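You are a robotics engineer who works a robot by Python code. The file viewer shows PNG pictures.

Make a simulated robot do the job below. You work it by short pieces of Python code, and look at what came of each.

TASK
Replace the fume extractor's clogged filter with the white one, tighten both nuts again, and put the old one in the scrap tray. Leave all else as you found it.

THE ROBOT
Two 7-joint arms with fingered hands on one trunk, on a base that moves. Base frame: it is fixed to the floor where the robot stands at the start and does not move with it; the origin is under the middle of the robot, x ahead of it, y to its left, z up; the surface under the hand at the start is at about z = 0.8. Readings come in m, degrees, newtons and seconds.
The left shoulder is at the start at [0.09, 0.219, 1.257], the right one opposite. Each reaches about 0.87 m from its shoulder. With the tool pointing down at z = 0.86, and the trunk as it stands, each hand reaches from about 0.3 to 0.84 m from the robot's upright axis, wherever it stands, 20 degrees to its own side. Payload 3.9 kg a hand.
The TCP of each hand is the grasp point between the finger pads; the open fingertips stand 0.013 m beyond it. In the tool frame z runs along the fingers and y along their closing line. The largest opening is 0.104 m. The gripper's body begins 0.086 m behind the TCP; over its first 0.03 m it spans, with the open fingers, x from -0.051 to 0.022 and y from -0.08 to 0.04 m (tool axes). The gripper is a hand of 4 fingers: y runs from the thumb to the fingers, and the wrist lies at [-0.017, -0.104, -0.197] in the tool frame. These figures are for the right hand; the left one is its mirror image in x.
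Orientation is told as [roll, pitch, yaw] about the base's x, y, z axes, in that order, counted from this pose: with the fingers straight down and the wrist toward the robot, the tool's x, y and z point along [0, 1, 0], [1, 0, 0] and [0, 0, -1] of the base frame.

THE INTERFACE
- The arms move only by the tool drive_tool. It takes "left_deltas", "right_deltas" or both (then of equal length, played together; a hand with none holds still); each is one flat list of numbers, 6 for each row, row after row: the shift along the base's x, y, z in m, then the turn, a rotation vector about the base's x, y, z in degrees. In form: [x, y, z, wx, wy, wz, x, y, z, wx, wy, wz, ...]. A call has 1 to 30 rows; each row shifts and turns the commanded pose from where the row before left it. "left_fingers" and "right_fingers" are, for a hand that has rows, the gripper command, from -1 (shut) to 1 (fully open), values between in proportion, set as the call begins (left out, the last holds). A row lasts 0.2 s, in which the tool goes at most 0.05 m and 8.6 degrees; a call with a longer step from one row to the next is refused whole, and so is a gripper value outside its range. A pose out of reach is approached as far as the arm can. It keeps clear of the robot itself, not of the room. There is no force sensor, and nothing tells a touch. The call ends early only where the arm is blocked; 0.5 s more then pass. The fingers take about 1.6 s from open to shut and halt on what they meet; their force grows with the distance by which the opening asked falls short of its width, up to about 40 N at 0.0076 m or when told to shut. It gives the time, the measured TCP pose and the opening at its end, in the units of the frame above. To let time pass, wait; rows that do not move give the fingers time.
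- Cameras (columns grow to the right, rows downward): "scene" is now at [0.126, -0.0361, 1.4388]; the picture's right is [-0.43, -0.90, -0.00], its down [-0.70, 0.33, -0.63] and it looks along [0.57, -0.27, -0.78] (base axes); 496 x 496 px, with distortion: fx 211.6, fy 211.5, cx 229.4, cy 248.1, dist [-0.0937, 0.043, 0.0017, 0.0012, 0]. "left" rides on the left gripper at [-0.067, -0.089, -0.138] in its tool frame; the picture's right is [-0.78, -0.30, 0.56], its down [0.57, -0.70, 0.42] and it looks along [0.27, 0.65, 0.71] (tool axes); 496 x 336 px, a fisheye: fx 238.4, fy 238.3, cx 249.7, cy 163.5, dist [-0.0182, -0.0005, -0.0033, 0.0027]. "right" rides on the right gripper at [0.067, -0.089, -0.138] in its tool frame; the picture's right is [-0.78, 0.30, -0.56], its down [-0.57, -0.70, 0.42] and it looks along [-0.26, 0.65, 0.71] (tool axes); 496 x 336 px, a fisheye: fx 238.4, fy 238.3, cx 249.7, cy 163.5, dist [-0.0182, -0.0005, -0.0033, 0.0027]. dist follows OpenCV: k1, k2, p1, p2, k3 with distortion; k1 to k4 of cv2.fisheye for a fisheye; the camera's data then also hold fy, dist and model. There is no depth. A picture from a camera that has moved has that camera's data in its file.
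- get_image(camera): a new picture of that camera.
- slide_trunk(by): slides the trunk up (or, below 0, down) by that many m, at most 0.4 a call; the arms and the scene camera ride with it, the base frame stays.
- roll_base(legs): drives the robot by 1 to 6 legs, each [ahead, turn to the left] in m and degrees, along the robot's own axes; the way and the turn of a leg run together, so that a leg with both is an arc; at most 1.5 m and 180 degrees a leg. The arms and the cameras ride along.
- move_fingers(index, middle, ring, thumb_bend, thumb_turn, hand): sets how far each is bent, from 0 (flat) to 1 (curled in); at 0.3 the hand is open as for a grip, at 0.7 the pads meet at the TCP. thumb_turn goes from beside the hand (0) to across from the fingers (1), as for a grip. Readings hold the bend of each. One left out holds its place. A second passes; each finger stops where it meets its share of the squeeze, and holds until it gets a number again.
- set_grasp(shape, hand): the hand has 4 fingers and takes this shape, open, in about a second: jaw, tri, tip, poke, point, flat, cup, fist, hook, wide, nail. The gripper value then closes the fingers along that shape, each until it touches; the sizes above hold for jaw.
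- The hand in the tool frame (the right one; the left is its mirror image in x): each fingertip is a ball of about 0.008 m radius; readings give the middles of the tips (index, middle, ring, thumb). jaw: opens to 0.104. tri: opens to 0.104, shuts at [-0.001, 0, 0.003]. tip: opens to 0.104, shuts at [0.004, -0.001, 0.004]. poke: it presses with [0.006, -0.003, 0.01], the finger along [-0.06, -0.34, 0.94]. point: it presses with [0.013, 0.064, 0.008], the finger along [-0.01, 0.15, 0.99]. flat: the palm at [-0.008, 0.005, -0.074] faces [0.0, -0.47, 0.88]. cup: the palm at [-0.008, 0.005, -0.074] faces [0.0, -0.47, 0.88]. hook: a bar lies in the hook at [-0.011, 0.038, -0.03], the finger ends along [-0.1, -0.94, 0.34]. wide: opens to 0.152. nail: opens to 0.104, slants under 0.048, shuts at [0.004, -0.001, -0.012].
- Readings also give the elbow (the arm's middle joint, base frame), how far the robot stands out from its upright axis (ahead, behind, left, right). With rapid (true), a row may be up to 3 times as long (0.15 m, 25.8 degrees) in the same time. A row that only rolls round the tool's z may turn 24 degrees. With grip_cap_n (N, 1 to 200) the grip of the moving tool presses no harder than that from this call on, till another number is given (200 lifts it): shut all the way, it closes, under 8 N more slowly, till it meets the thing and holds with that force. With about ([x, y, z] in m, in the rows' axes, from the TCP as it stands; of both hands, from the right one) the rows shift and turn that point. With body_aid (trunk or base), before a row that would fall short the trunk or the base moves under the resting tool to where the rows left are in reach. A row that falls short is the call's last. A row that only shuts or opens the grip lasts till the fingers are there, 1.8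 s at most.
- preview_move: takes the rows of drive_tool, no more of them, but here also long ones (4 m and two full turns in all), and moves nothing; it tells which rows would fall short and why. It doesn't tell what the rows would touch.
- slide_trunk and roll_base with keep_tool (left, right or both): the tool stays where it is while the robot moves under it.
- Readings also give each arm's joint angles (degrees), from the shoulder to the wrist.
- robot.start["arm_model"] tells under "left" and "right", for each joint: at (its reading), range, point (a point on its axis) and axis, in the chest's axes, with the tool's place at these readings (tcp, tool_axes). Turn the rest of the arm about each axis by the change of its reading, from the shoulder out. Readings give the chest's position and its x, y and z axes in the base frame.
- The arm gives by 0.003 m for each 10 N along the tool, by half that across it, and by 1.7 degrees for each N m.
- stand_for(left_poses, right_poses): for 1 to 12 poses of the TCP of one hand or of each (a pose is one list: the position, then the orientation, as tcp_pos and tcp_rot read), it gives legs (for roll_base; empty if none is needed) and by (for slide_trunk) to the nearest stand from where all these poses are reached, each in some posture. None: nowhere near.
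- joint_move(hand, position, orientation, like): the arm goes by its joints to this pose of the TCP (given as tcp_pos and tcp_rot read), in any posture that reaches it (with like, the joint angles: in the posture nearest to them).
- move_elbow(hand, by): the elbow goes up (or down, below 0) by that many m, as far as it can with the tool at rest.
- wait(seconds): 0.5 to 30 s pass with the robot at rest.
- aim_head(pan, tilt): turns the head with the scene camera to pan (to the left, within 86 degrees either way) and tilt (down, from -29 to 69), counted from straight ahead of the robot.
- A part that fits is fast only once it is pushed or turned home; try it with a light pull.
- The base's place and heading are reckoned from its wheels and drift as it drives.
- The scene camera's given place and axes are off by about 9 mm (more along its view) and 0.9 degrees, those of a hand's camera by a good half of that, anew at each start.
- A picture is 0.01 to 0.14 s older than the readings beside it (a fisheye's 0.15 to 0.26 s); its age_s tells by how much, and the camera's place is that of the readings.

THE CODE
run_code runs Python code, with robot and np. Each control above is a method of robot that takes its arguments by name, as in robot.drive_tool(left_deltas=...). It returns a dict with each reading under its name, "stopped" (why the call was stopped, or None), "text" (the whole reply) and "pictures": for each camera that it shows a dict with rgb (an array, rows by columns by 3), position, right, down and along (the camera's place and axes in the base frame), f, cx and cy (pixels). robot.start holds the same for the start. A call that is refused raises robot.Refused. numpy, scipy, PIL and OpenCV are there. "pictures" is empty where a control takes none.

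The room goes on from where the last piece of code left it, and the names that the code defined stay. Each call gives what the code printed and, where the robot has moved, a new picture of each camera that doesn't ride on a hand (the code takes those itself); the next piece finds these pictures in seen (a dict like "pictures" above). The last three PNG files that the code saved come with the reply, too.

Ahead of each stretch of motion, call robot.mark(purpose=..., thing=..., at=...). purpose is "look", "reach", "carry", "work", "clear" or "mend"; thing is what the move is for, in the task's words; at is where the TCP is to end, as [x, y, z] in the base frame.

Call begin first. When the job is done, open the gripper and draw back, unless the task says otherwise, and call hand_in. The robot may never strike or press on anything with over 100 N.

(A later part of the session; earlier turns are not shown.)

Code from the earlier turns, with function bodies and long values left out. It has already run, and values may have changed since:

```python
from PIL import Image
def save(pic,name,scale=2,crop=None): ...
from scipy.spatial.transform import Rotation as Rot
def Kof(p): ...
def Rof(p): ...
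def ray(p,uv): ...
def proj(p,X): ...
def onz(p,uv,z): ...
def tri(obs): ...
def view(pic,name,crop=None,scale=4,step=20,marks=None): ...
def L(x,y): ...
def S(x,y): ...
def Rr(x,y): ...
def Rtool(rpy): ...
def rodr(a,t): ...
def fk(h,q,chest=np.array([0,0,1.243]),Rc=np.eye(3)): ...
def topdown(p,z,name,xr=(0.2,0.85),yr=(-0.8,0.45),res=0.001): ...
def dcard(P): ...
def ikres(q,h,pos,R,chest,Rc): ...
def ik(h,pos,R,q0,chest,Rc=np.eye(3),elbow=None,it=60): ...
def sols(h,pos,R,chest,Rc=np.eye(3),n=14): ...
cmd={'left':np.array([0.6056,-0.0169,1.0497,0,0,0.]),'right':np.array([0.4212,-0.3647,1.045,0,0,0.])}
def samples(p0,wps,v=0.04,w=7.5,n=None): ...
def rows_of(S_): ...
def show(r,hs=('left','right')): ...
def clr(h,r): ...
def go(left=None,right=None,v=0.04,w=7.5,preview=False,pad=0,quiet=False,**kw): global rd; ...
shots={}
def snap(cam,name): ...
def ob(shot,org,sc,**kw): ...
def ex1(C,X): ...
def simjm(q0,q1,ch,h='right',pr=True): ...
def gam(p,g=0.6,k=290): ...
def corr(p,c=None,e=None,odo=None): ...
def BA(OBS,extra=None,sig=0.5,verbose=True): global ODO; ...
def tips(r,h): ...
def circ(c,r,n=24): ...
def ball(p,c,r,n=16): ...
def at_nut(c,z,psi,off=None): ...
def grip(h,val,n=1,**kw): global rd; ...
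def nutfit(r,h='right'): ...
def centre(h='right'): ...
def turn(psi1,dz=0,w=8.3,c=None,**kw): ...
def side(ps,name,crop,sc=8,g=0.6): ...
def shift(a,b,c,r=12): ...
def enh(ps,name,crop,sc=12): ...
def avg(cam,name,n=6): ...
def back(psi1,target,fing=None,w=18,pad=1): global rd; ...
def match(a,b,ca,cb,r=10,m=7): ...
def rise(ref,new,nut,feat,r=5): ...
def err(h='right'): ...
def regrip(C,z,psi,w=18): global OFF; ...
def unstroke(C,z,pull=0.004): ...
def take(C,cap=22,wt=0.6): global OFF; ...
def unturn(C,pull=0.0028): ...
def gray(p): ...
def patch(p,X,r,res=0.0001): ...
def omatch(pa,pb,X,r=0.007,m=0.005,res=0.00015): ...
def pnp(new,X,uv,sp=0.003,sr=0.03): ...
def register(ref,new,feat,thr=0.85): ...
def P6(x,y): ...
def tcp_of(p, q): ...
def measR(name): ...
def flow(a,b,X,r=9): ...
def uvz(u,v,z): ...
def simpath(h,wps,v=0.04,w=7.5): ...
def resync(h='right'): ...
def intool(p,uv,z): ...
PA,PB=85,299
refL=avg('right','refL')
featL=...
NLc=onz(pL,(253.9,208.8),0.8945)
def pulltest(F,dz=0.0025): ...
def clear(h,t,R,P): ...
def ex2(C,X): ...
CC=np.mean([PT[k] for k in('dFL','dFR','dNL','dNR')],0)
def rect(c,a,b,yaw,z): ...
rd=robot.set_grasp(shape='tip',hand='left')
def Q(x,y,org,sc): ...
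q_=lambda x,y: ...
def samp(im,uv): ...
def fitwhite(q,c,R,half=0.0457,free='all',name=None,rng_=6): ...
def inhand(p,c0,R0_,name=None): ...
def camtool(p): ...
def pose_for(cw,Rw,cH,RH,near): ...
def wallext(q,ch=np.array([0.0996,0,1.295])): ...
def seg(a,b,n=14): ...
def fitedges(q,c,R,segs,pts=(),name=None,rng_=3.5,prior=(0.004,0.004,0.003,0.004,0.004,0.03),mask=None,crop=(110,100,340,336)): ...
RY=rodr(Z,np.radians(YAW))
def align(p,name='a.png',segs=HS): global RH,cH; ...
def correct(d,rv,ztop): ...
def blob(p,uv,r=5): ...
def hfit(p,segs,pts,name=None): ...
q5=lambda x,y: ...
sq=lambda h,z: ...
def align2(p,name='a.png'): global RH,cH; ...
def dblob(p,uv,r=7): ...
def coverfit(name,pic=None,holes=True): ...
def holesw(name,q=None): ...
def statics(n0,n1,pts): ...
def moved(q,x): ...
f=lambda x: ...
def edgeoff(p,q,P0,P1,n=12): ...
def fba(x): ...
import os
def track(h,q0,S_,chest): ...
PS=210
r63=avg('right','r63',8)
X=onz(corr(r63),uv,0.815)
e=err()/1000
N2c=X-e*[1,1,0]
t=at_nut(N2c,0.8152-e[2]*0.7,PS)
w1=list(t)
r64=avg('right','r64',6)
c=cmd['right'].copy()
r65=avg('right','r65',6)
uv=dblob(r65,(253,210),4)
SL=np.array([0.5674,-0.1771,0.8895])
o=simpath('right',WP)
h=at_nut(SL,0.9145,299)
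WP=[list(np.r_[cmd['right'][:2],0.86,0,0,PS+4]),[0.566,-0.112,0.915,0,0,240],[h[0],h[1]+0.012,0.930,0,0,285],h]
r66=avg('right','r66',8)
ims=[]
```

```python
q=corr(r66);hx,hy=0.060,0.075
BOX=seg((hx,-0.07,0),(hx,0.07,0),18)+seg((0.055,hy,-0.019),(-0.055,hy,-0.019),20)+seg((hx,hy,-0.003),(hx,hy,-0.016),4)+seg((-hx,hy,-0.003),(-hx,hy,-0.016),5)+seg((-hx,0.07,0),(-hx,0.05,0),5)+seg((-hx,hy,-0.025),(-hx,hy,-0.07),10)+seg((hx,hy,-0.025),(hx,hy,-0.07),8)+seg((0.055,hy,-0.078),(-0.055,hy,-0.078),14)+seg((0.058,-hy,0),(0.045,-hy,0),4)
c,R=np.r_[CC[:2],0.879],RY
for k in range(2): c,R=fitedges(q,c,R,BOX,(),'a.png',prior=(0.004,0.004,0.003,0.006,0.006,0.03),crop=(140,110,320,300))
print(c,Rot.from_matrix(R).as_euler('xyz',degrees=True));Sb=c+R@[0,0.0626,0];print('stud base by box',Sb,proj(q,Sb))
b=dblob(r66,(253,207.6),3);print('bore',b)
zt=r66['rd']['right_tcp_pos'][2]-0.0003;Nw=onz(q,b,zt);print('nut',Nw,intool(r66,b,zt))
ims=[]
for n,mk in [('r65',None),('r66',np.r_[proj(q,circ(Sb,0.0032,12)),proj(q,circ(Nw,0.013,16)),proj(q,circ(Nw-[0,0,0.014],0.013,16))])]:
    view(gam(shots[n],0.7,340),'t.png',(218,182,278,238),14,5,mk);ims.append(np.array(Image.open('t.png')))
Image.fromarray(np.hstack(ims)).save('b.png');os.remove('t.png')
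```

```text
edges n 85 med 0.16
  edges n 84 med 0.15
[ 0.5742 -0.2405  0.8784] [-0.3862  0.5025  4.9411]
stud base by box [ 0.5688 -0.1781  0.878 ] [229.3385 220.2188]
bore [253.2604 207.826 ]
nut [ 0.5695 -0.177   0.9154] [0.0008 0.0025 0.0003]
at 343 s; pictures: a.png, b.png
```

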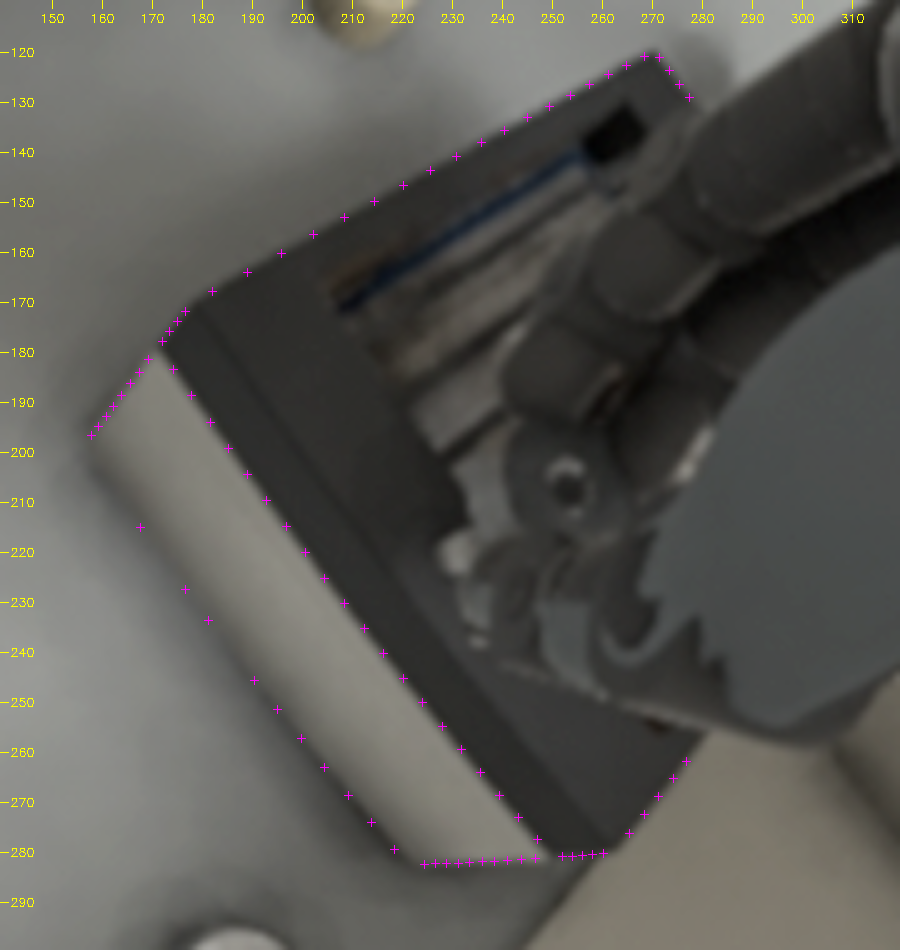

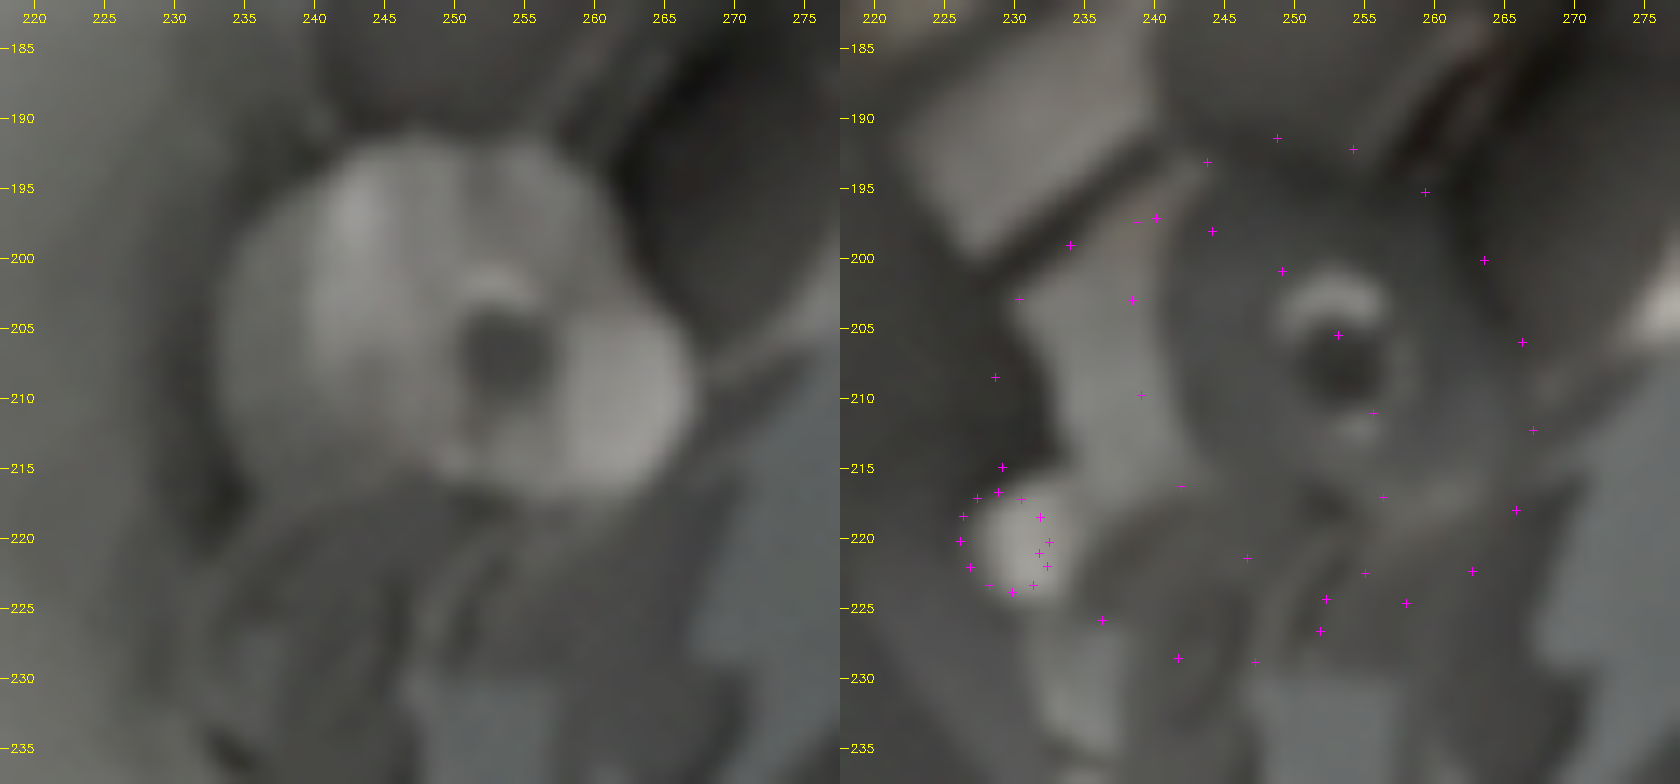

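```python
def boxfit_tool(p,segs,name=None,crop=(140,110,320,300)):
    qt=camtool(p);t=np.array(p['rd']['right_tcp_pos']);Rt=Rtool(p['rd']['right_tcp_rot'])
    c,R=Rt.T@(np.r_[CC[:2],0.879]-t),Rt.T@RY
    for k in range(2): c,R=fitedges(qt,c,R,segs,(),name,prior=(0.004,0.004,0.002,0.004,0.004,0.03),crop=crop)
    return qt,c,R,Rt
def onplane(q,uv,c,n):
    d=ray(q,np.array(uv,float));return q['position']+d*((c-q['position'])@n)/(d@n)
qt,c,R,Rt=boxfit_tool(r66,BOX)
Sb=c+R@[0,0.0626,0];Sd=onplane(qt,(230.1,220.7),c,R[:,2]);print('stud base tool',Sb,Sd,'up',R[:,2])
Nt=onz(qt,np.array([253.3,207.3]),0.0003);print('nut top tool',Nt)
Nb=Nt+[0,0,0.014]
for S_ in(Sb,Sd):
    tip=S_+R[:,2]*0.0105;d=Rt@(tip-Nb);print('move mm',d*1e3)
# check on r35 (nut on this stud)
qt,c,R,Rt=boxfit_tool(shots['r35'],BOX,'a.png');Sb=c+R@[0,0.0626,0];print(Sb,[proj(qt,Sb+R[:,2]*z) for z in(0.014,0.015,0.016)])
view(gam(shots['r35'],0.7,340),'b.png',(218,182,278,238),14,5,[proj(qt,Sb+R[:,2]*z) for z in(0.014,0.016)])
```

```text
edges n 83 med 0.15
  edges n 85 med 0.16
stud base tool [-0.002   0.0017  0.037 ] [-0.0027  0.0017  0.037 ] up [ 0.0094  0.0048 -0.9999]
nut top tool [-0.001   0.0022  0.0003]
move mm [ -0.8917  -0.0446 -12.2551]
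move mm [ -1.5716  -0.4272 -12.2491]
  edges n 82 med 0.14
  edges n 82 med 0.14
[-0.001   0.0015  0.0139] [array([253.266 , 207.8128]), array([254.0478, 207.4209]), array([254.8363, 207.0252])]
at 343 s; pictures: a.png, b.png
```

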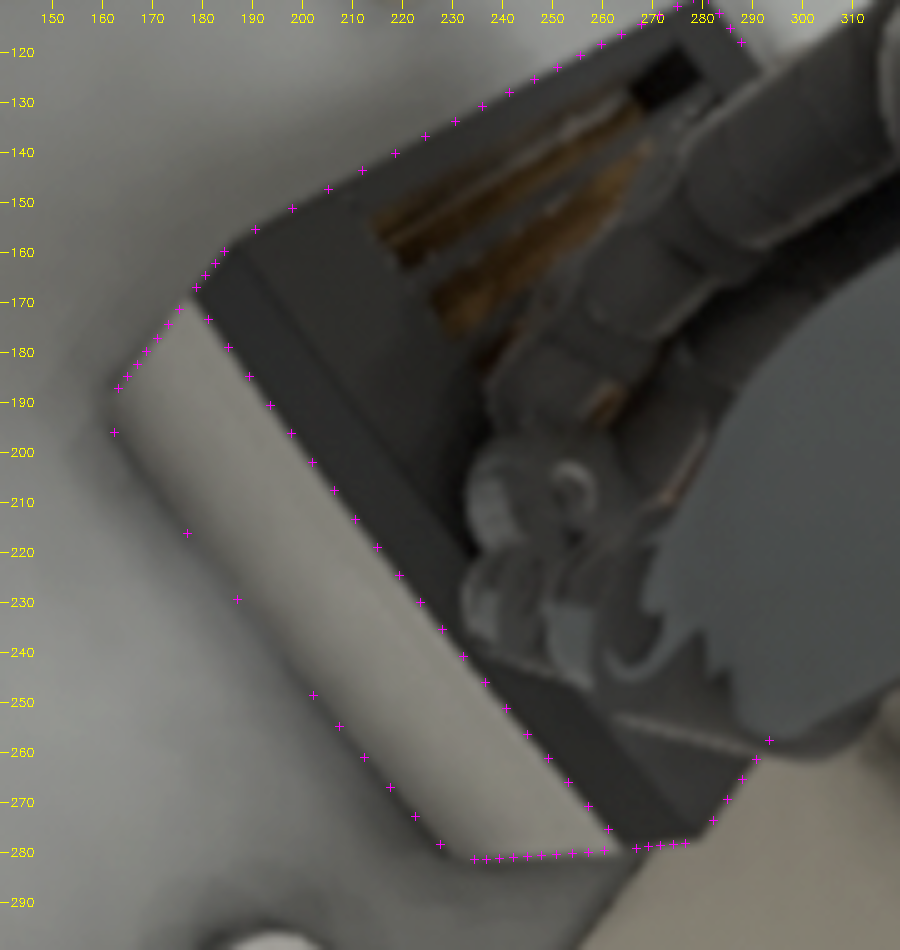

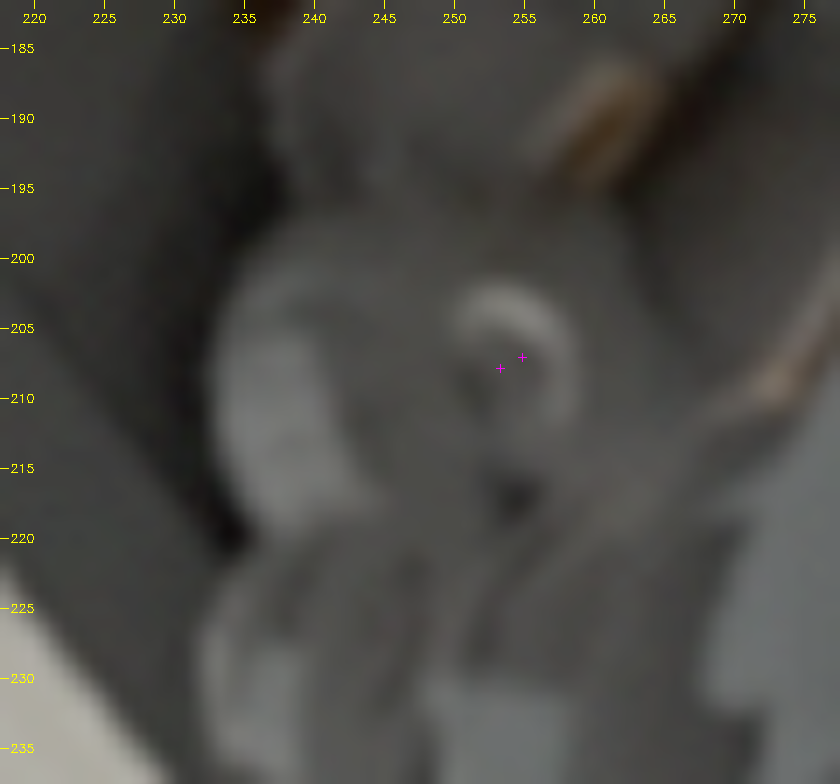

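```python
c0=cmd['right'].copy();c0[:2]+=[-0.0011,-0.0002]
w1=c0.copy();w1[2]-=0.008;w2=c0.copy();w2[2]-=0.0185
go(right=[w1,w2],v=0.0025,pad=2)
r67=avg('right','r67',8)
def state(p,segs,sv,name=None,crop=(140,110,320,300),uv0=(253.3,207.5)):
    qt,c,R,Rt=boxfit_tool(p,segs,name,crop);Sb=c+R@[0,sv,0]
    print('  stud base in tool',np.round(Sb*1e3,2),'axis px at 14/16/18',[np.round(proj(qt,Sb+R[:,2]*z),1).tolist() for z in(0.014,0.016,0.018)],'yaw %.2f'%Rot.from_matrix(Rt@R).as_euler('xyz',degrees=True)[2])
    return qt,Sb,R
qt,Sb,R=state(r67,BOX,0.0626,'a.png')
ims=[]
for n,mk in [('r66',None),('r67',[proj(qt,Sb+R[:,2]*z) for z in(0.014,0.016,0.018,0.020)])]:
    view(gam(shots[n],0.7,340),'t.png',(218,182,278,238),14,5,mk);ims.append(np.array(Image.open('t.png')))
Image.fromarray(np.hstack(ims)).save('b.png');os.remove('t.png')
```

```text
t 345.7 stopped None chest [0.0998, 0.0012, 1.2961]
  right [0.5668, -0.1757, 0.8987] [0.0, -0.5, -60.9] w 0.0174 elb [0.4611, -0.3132, 1.3543] q [94.4, 42.7, -120.1, 102.8, -113.5, 74.9, -31.6] clr 0.032
  edges n 87 med 0.14
  edges n 84 med 0.15
  stud base in tool [-0.83  2.82 19.27] axis px at 14/16/18 [[249.5, 208.2], [250.9, 207.4], [252.5, 206.7]] yaw 4.88
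at 346 s; pictures: scene, a.png, b.png
```

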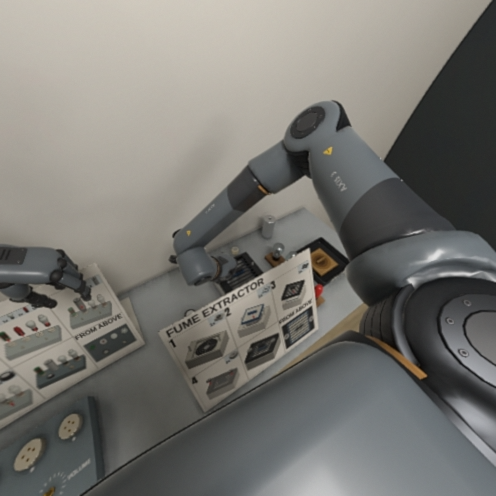

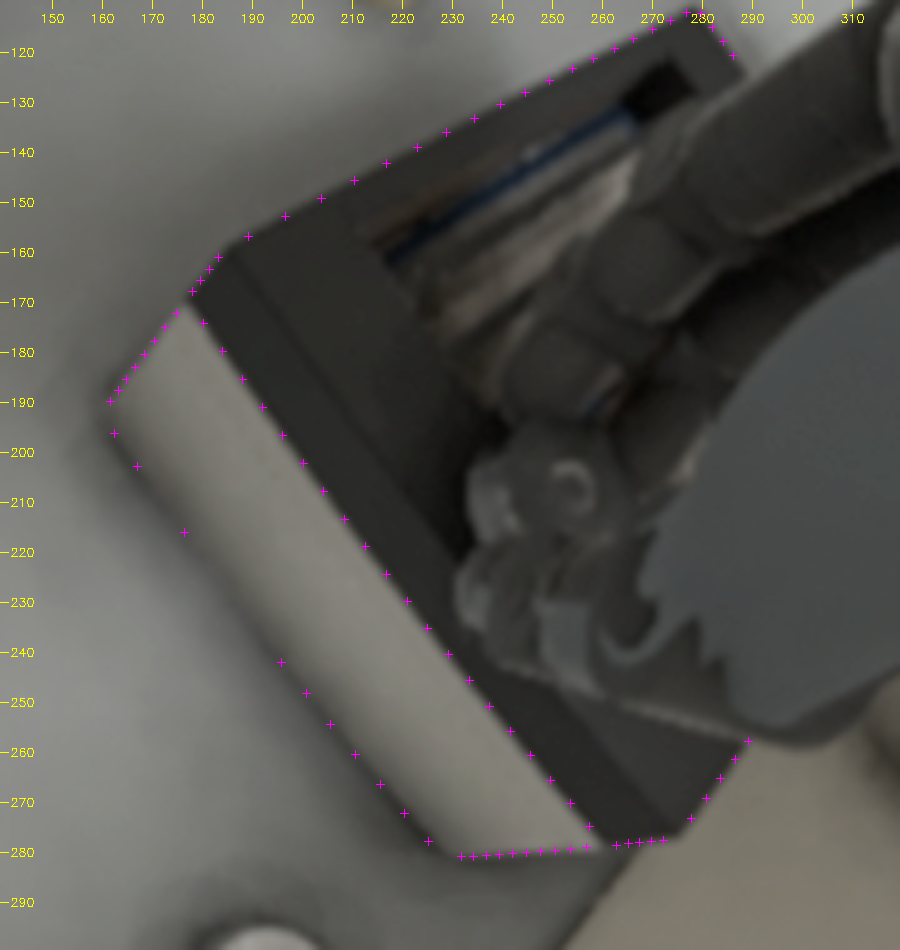

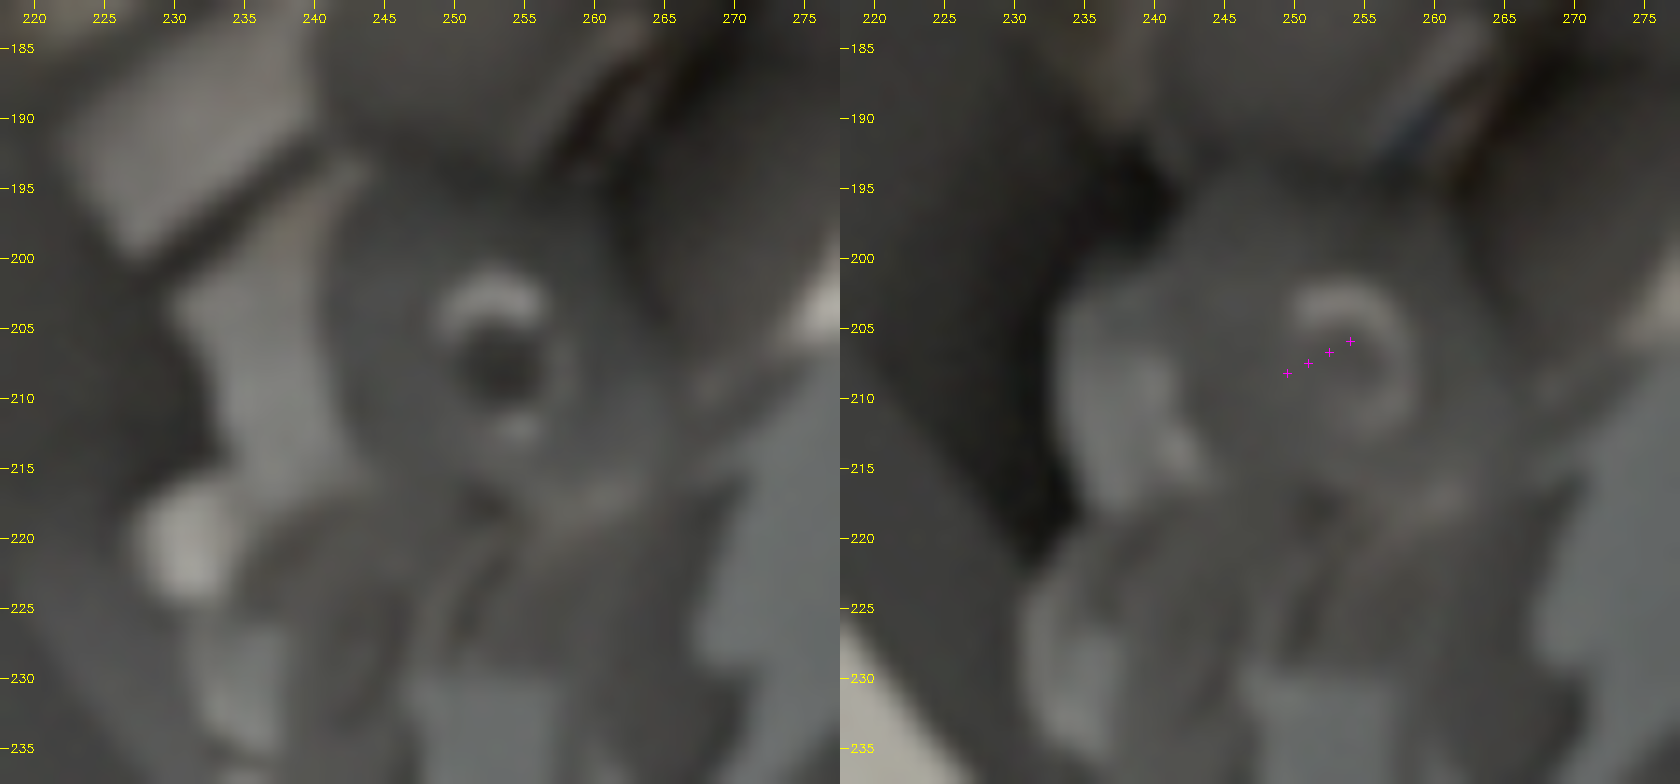

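```python
OFF=np.array([-0.0011,0.0022,0])
CL=cmd['right'][:3]+Rtool(cmd['right'][3:])@OFF;print(CL,cmd['right'])
robot.mark(purpose='work',thing='nut',at=at_nut(CL,cmd['right'][2]-0.0015,85)[:3])
turn(PA,-0.0015,c=CL,pad=2,grip_cap_n=20)
r68=avg('right','r68',8);print(err(),nutfit(rd))
print(featL,NLc,refL['rd']['right_tcp_pos'],refL['rd']['right_tcp_rot'])
ims=[]
for p in [refL,r68]:
    view(gam(p,0.7,320),'t.png',(130,110,350,336),4,10);ims.append(np.array(Image.open('t.png')))
Image.fromarray(np.hstack(ims)).save('a.png');os.remove('t.png')
```

```text
[ 0.5666 -0.1776  0.896 ] [  0.5665  -0.1751   0.896    0.       0.     299.    ]
t 351.9 stopped None chest [0.0983, 0.0012, 1.2938]
  right [0.5655, -0.1803, 0.8963] [0.0, -0.2, 85.1] w 0.0175 elb [0.3463, -0.4622, 1.2823] q [61.0, 73.6, -98.0, 95.1, -41.9, 34.7, 89.8] clr 0.039
[ 0.2062 -0.6029  1.8   ] (array([0.0004, 0.0018]), np.float64(0.01006121301379143), array([ 0.5652, -0.1785,  0.8928]))
[array([ 0.5185, -0.1922,  0.8807]), array([ 0.5315, -0.1904,  0.8807]), array([ 0.5443, -0.1886,  0.8807]), array([ 0.557 , -0.1874,  0.8807]), array([ 0.5161, -0.167 ,  0.8807]), array([ 0.5107, -0.1943,  0.8807]), array([ 0.5746, -0.2571,  0.89  ]), array([ 0.587 , -0.2558,  0.89  ]), array([ 0.5743, -0.2204,  0.89  ])] [ 0.5698 -0.1749  0.8945] [0.5672, -0.1779, 0.8934] [0.3, 0.0, 85.1]
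at 352 s; pictures: scene, a.png
```

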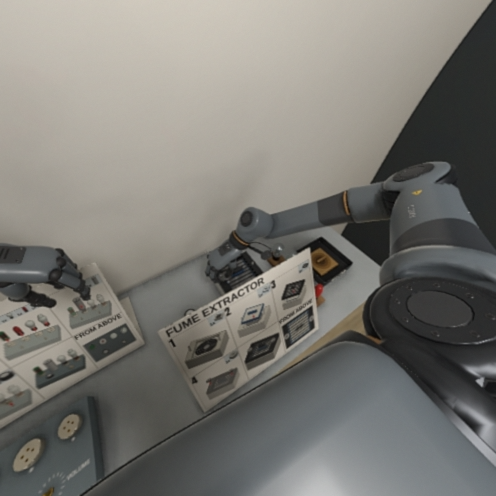

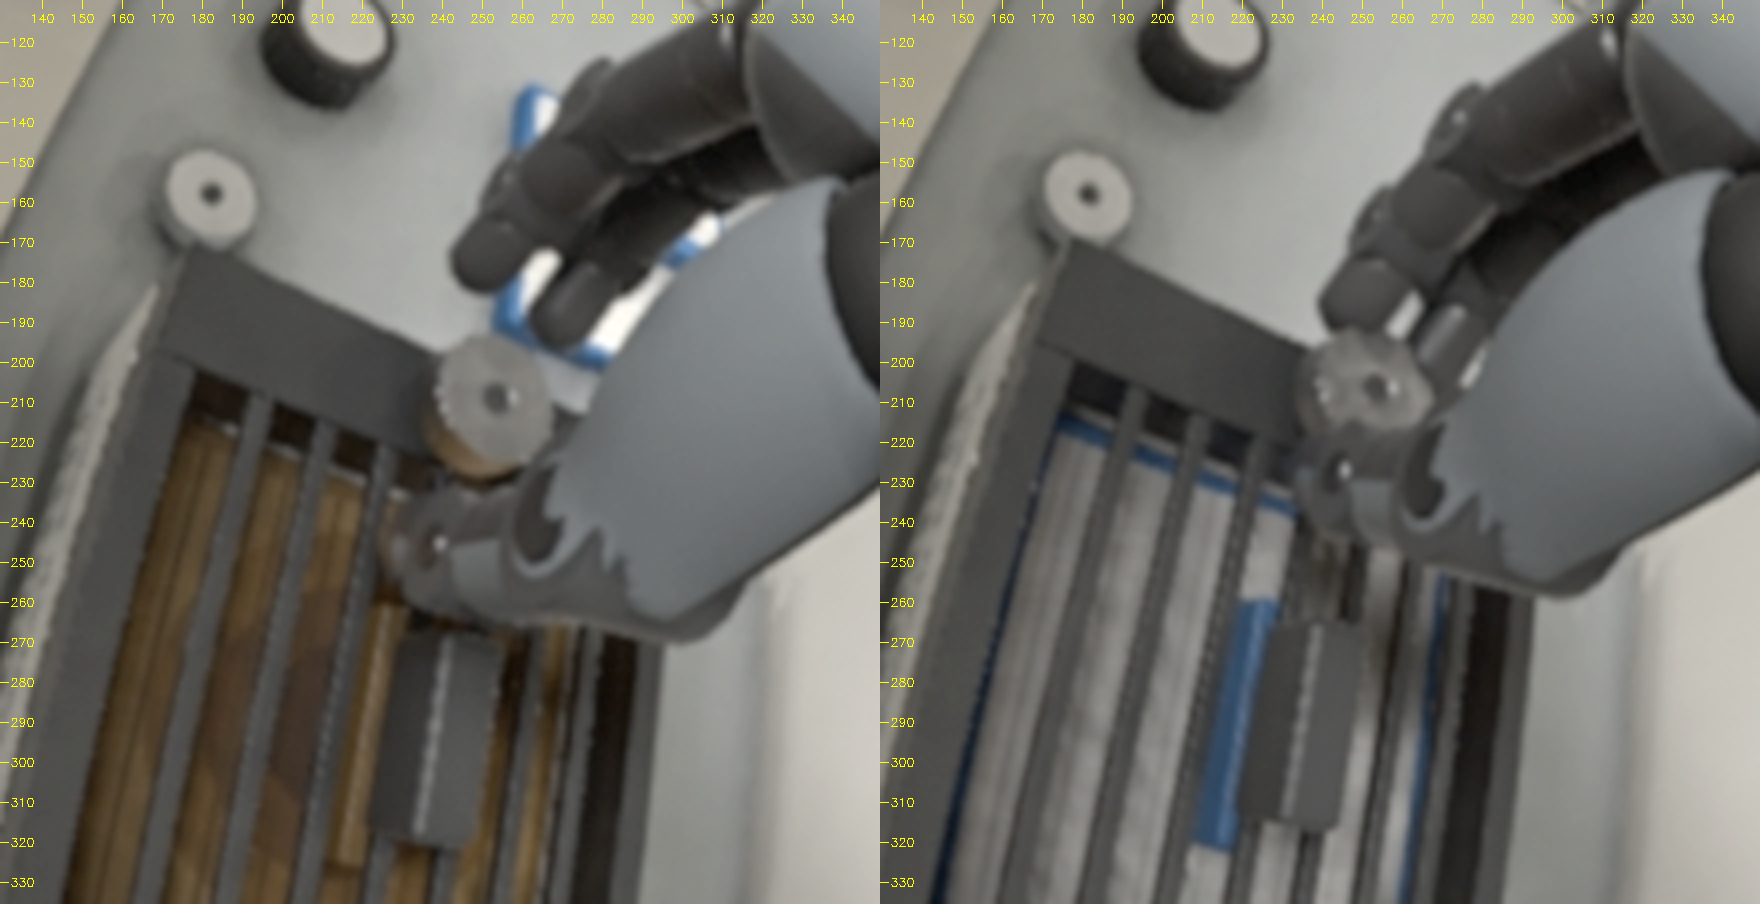

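```python
def borefit(p,uv0):
    # centre of the nut's top from its outline and bore, by edge fit of circles on the stud's axis
    return dblob(p,uv0,3)
regrip(CL,cmd['right'][2]+0.0005,PB);show(rd,('right',))
r69=avg('right','r69',8);print(err())
qt,Sb,R=state(r69,BOX,0.0626)
view(gam(r69,0.7,340),'b.png',(218,175,288,245),13,5,[proj(qt,Sb+R[:,2]*z) for z in(0.014,0.016,0.018,0.020)])
```

```text
t 357.0 stopped None chest [0.0989, 0.0013, 1.29]
  right [0.5681, -0.1759, 0.8941] [-0.3, -0.2, -60.8] w 0.0385 elb [0.4623, -0.3117, 1.3534] q [95.0, 43.0, -120.3, 103.0, -113.0, 74.6, -32.4] clr 0.031
[ 1.0508  0.0701 -0.9   ]
  edges n 77 med 0.18
  edges n 77 med 0.18
  stud base in tool [-2.33  2.89 16.24] axis px at 14/16/18 [[253.4, 208.1], [254.9, 207.4], [256.5, 206.6]] yaw 5.47
at 357 s; pictures: scene, b.png
```

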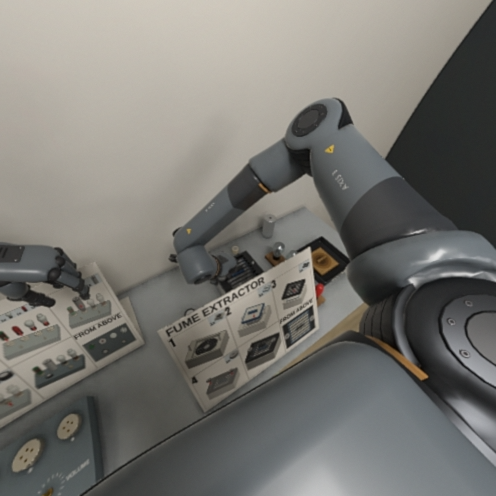

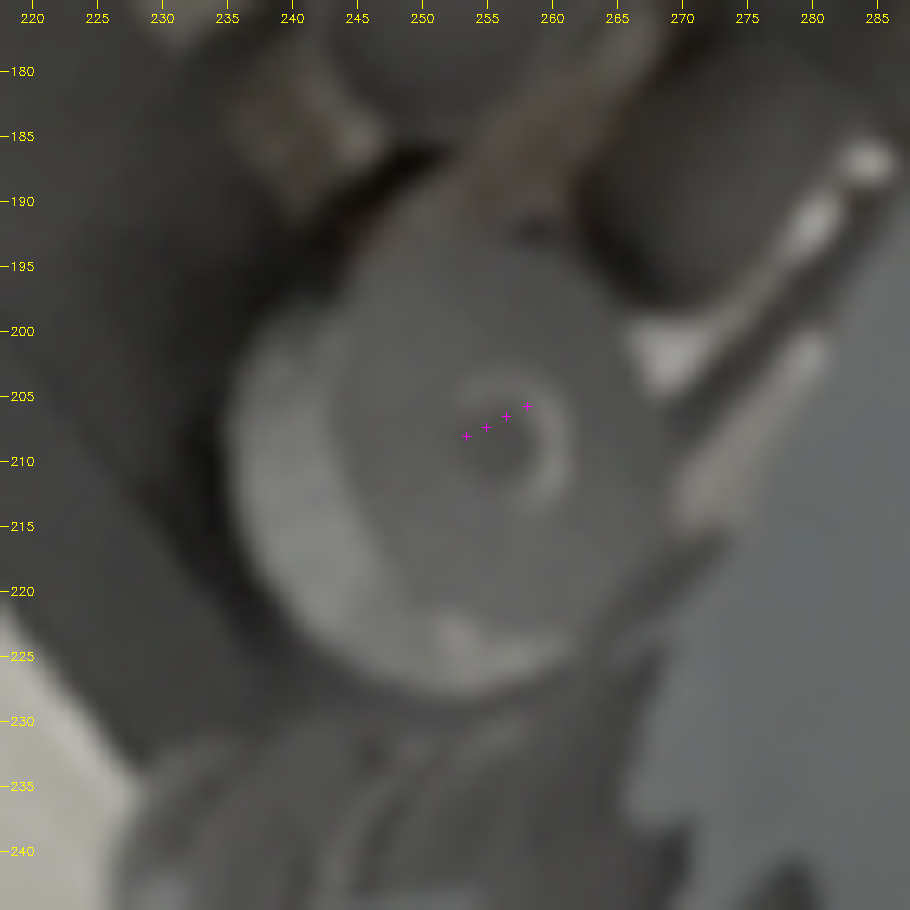

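```python
q=corr(r69);c,R=np.r_[CC[:2],0.879],RY
BOX2=[s for s in BOX if s[0][2]>-0.075]
for k in range(3): c,R=fitedges(q,c,R,BOX2,(),'a.png',prior=(0.004,0.004,0.002,0.004,0.004,0.03),crop=(140,100,320,300))
print(c,Rot.from_matrix(R).as_euler('xyz',degrees=True),proj(q,c+R@[0,0.0626,0.017]))
featB=[c+R@np.array(x) for x in[(hx,hy,-0.019),(hx,hy,0),(-hx,hy,-0.019),(-hx,hy,0),(hx,-hy,0),(0.051,-0.051,0),(0.051,0.051,-0.005),(-hx,hy,-0.078),(hx,hy,-0.078)]]
NB=onz(q,np.array([240.,218]),c[2]+0.006)
def stroke(C,cap=20,dz=-0.0006,psi=PA):
    take(C,cap);turn(psi,dz,c=C,quiet=True);print('  end w',rd['right_gripper_width'],'err',err(),rd['stopped'])
HL=[]
for k in range(2):
    stroke(CL);regrip(CL,cmd['right'][2]+0.0003,PB)
    p=avg('right','L%d'%len(HL),6);HL.append(p);print(err(),rise(r69,p,NB,featB,r=10));state(p,BOX2,0.0626)
view(gam(p,0.7,340),'b.png',(218,175,288,245),13,5)
```

```text
  edges n 66 med 0.19
  edges n 66 med 0.20
  edges n 65 med 0.20
[ 0.5735 -0.2412  0.8812] [-0.0602  0.2893  5.708 ] [256.0821 207.2428]
  grip shift [ 0.5 -1.5] z 0.8942 w 0.0186 prior [-0.9101 -0.3543] fit [-3.0844 -0.0891] C [ 0.5655 -0.1784]
  end w 0.0177 err [ 0.8717 -0.1144 -0.2   ] None
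[-0.7853 -0.2583  1.3   ] n 9 rms 0.49 d [-0.375 -0.25 ] rise -0.30 mm (0.99)
  edges n 67 med 0.19
  edges n 67 med 0.18
  stud base in tool [ 0.18  2.37 15.95] axis px at 14/16/18 [[250.9, 206.9], [252.4, 206.1], [254.0, 205.3]] yaw 8.71
  grip shift [ 0.3 -0.5] z 0.8955 w 0.0205 prior [-1.22    0.6172] fit [0.5152 0.9051] C [ 0.5665 -0.178 ]
  end w 0.0174 err [-0.6648 -0.1093 -0.8   ] None
[1.0204 0.588  1.7   ] n 9 rms 0.06 d [-1.     0.375] rise -1.34 mm (0.99)
  edges n 68 med 0.17
  edges n 68 med 0.20
  stud base in tool [-1.71  1.61 15.94] axis px at 14/16/18 [[252.5, 208.9], [254.0, 208.1], [255.6, 207.3]] yaw 5.42
at 382 s; pictures: scene, a.png, b.png
```

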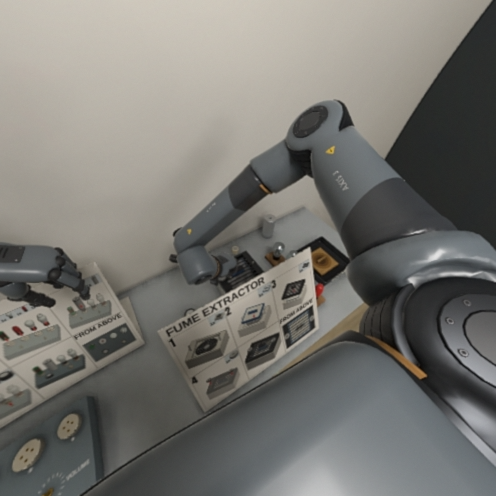

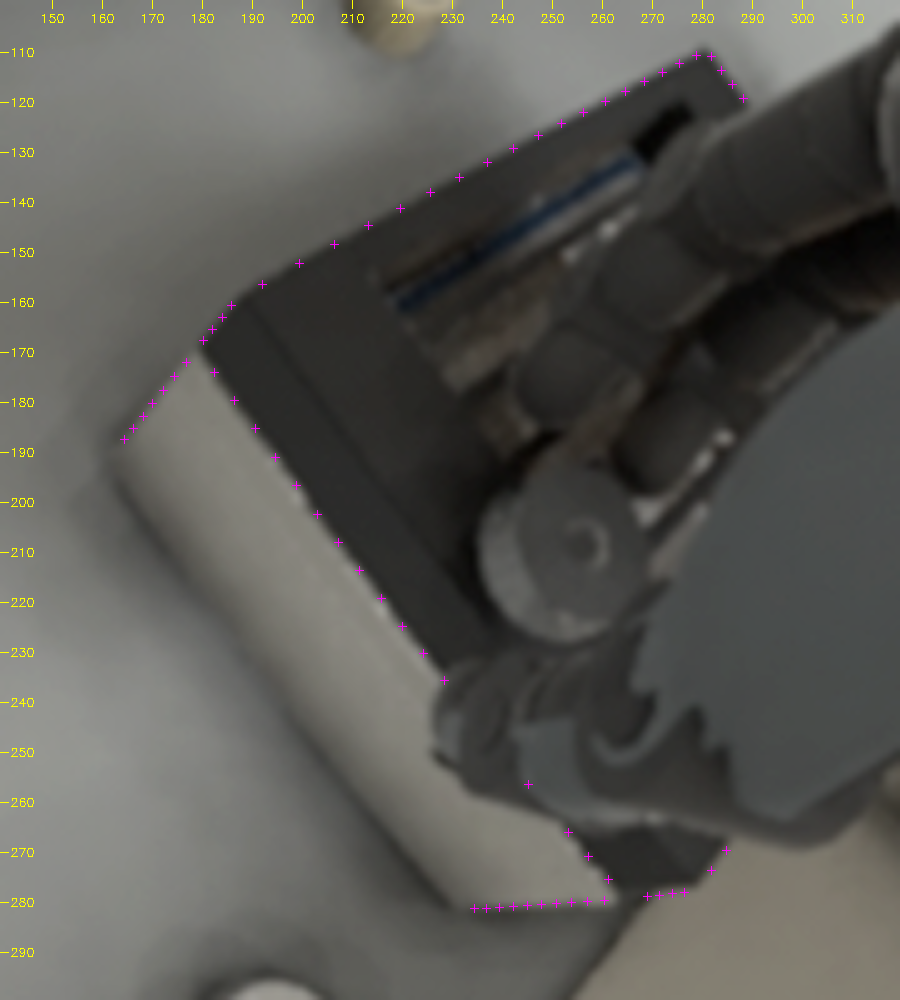

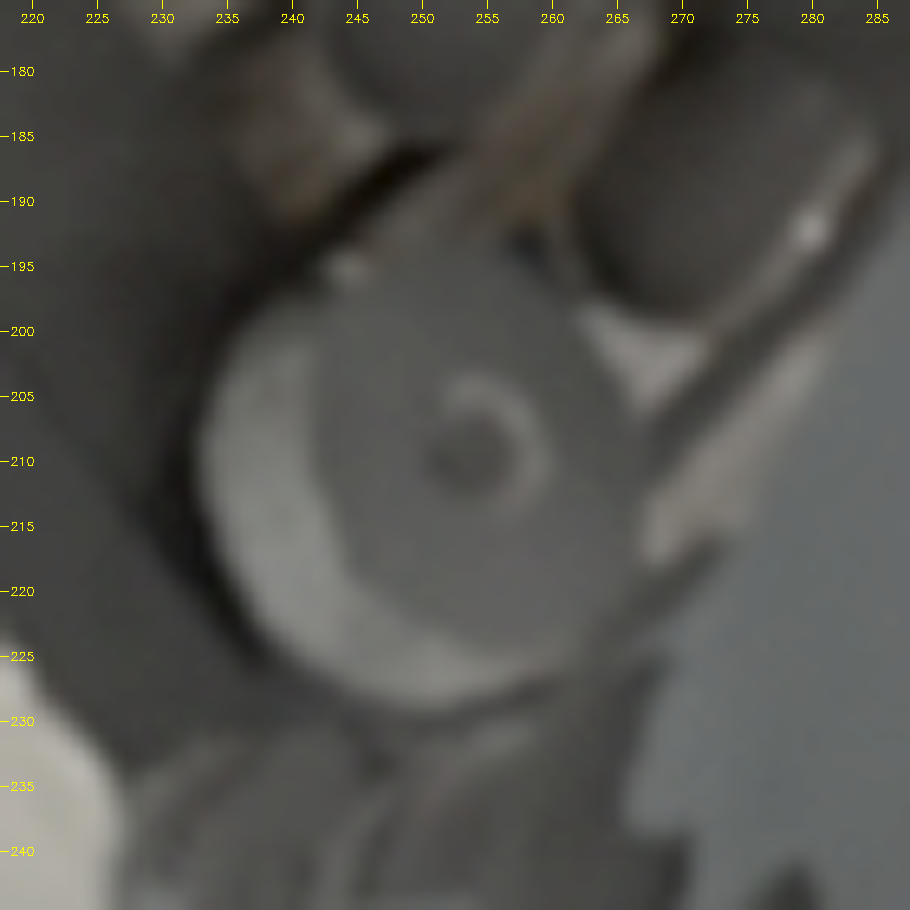

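```python
def yawerr(): return (rd['right_tcp_rot'][2]-cmd['right'][5]+180)%360-180
def stroke(C,cap=20,dz=-0.0006,psi=PA):
    take(C,cap);F0=np.array(rd['right_fingertips'])[[0,1,3]];turn(psi,dz,c=C,quiet=True,pad=1);F1=np.array(rd['right_fingertips'])[[0,1,3]]
    print('  end w',rd['right_gripper_width'],'err',err(),'yaw lag %.1f'%yawerr(),'tips',np.round((F1-F0)*1e3,1).tolist(),rd['stopped']);return yawerr()
for k in range(2):
    y=stroke(CL,12)
    pe=avg('right','Le%d'%len(HL),4)
    if y>0.45: break
    regrip(CL,cmd['right'][2],PB)
    robot.get_image(camera='right')
    p=avg('right','L%d'%len(HL),6);HL.append(p);print(err(),rise(r69,p,NB,featB,r=10));state(p,BOX2,0.0626)
view(gam(p,0.7,340),'b.png',(218,175,288,245),13,5)
view(gam(pe,0.7,320),'a.png',(130,110,350,336),4,10)
```

```text
grip shift [ 0.8 -0.9] z 0.8946 w 0.0168 prior [-1.4634  0.025 ] fit [-1.8705  0.4274] C [ 0.5664 -0.1783]
  end w 0.0168 err [ 0.6091 -0.0345  1.9   ] yaw lag 0.4 tips [[0.0, 0.0, 0.0], [1.3, -1.7, 0.4], [0.7, 0.1, -0.1]] None
[1.117  0.7176 2.    ] n 9 rms 0.14 d [-1.375  0.5  ] rise -1.84 mm (0.99)
  edges n 69 med 0.19
  edges n 69 med 0.21
  stud base in tool [-1.42  1.46 15.89] axis px at 14/16/18 [[252.3, 208.8], [253.8, 208.1], [255.4, 207.3]] yaw 5.50
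  grip shift [ 0.  -0.9] z 0.8953 w 0.0183 prior [-0.7637  0.4128] fit [-1.8     0.1792] C [ 0.5658 -0.1785]
  end w 0.0175 err [ 0.9005 -0.9214  2.1   ] yaw lag 0.3 tips [[-0.1, 1.4, -1.0], [1.3, 1.1, 0.1], [0.7, 1.8, 0.0]] None
[ 0.3288 -0.8036  3.6   ] n 8 rms 0.11 d [-1.5    0.875] rise -2.21 mm (0.99)
  edges n 69 med 0.17
  edges n 69 med 0.19
  stud base in tool [-0.82  1.64 16.49] axis px at 14/16/18 [[251.2, 208.4], [252.7, 207.7], [254.3, 206.9]] yaw 5.55
at 407 s; pictures: scene, b.png, a.png
```

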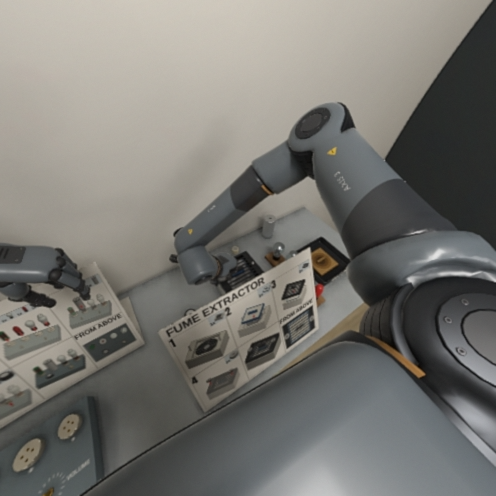

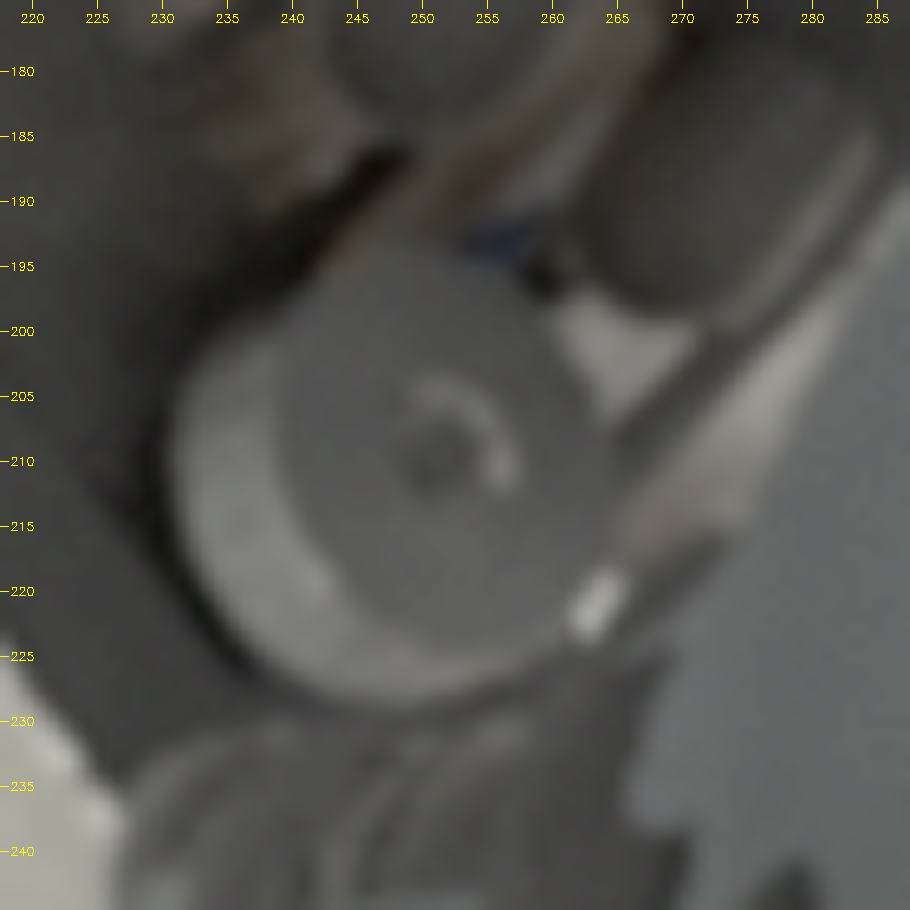

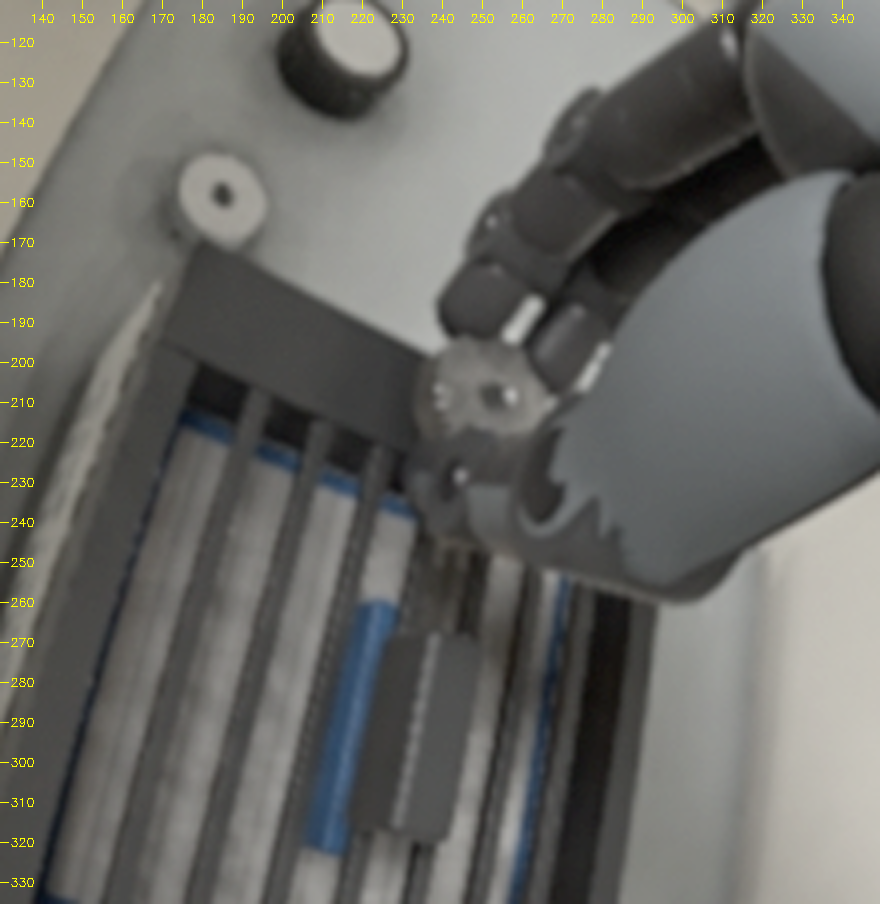

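```python
def lower_take(C,dz,cap):
    rows=[0,0,float(dz),0,0,0];robot.drive_tool(right_deltas=rows);cmd['right'][2]+=dz
c_=cmd['right'].copy();c_[2]-=0.0024
go(right=[c_],v=0.003,quiet=True)
y=stroke(CL,12)
pe=avg('right','Le%d'%len(HL),4)
regrip(CL,cmd['right'][2]-0.0004,PB)
robot.get_image(camera='right')
p=avg('right','L%d'%len(HL),6);HL.append(p);print(err(),rd['right_tcp_pos'],rise(r69,p,NB,featB,r=10),rise(HL[-2],p,NB+[0,0,-0.002],featB,r=10));state(p,BOX2,0.0626)
view(gam(p,0.7,340),'b.png',(218,175,288,245),13,5)
view(gam(pe,0.7,320),'a.png',(130,110,350,336),4,10)
```

```text
grip shift [ 0.2 -1.7] z 0.8932 w 0.0185 prior [-0.5507 -0.3838] fit [-2.4149 -0.877 ] C [ 0.5647 -0.1788]
  end w 0.016 err [ 2.122  -0.8114  2.8   ] yaw lag 0.0 tips [[1.0, -0.4, -1.1], [0.7, -1.5, -1.7], [0.7, 1.8, 0.1]] None
[2.2505 1.5799 3.5   ] [0.5674, -0.1756, 0.8933] n 9 rms 0.17 d [-1.875  0.875] rise -2.58 mm (0.99) n 8 rms 0.23 d [-0.5  0. ] rise -0.56 mm (0.99)
  edges n 67 med 0.19
  edges n 66 med 0.16
  stud base in tool [-1.29  2.43 13.67] axis px at 14/16/18 [[254.1, 206.9], [255.7, 206.1], [257.3, 205.3]] yaw 5.71
at 420 s; pictures: scene, b.png, a.png
```

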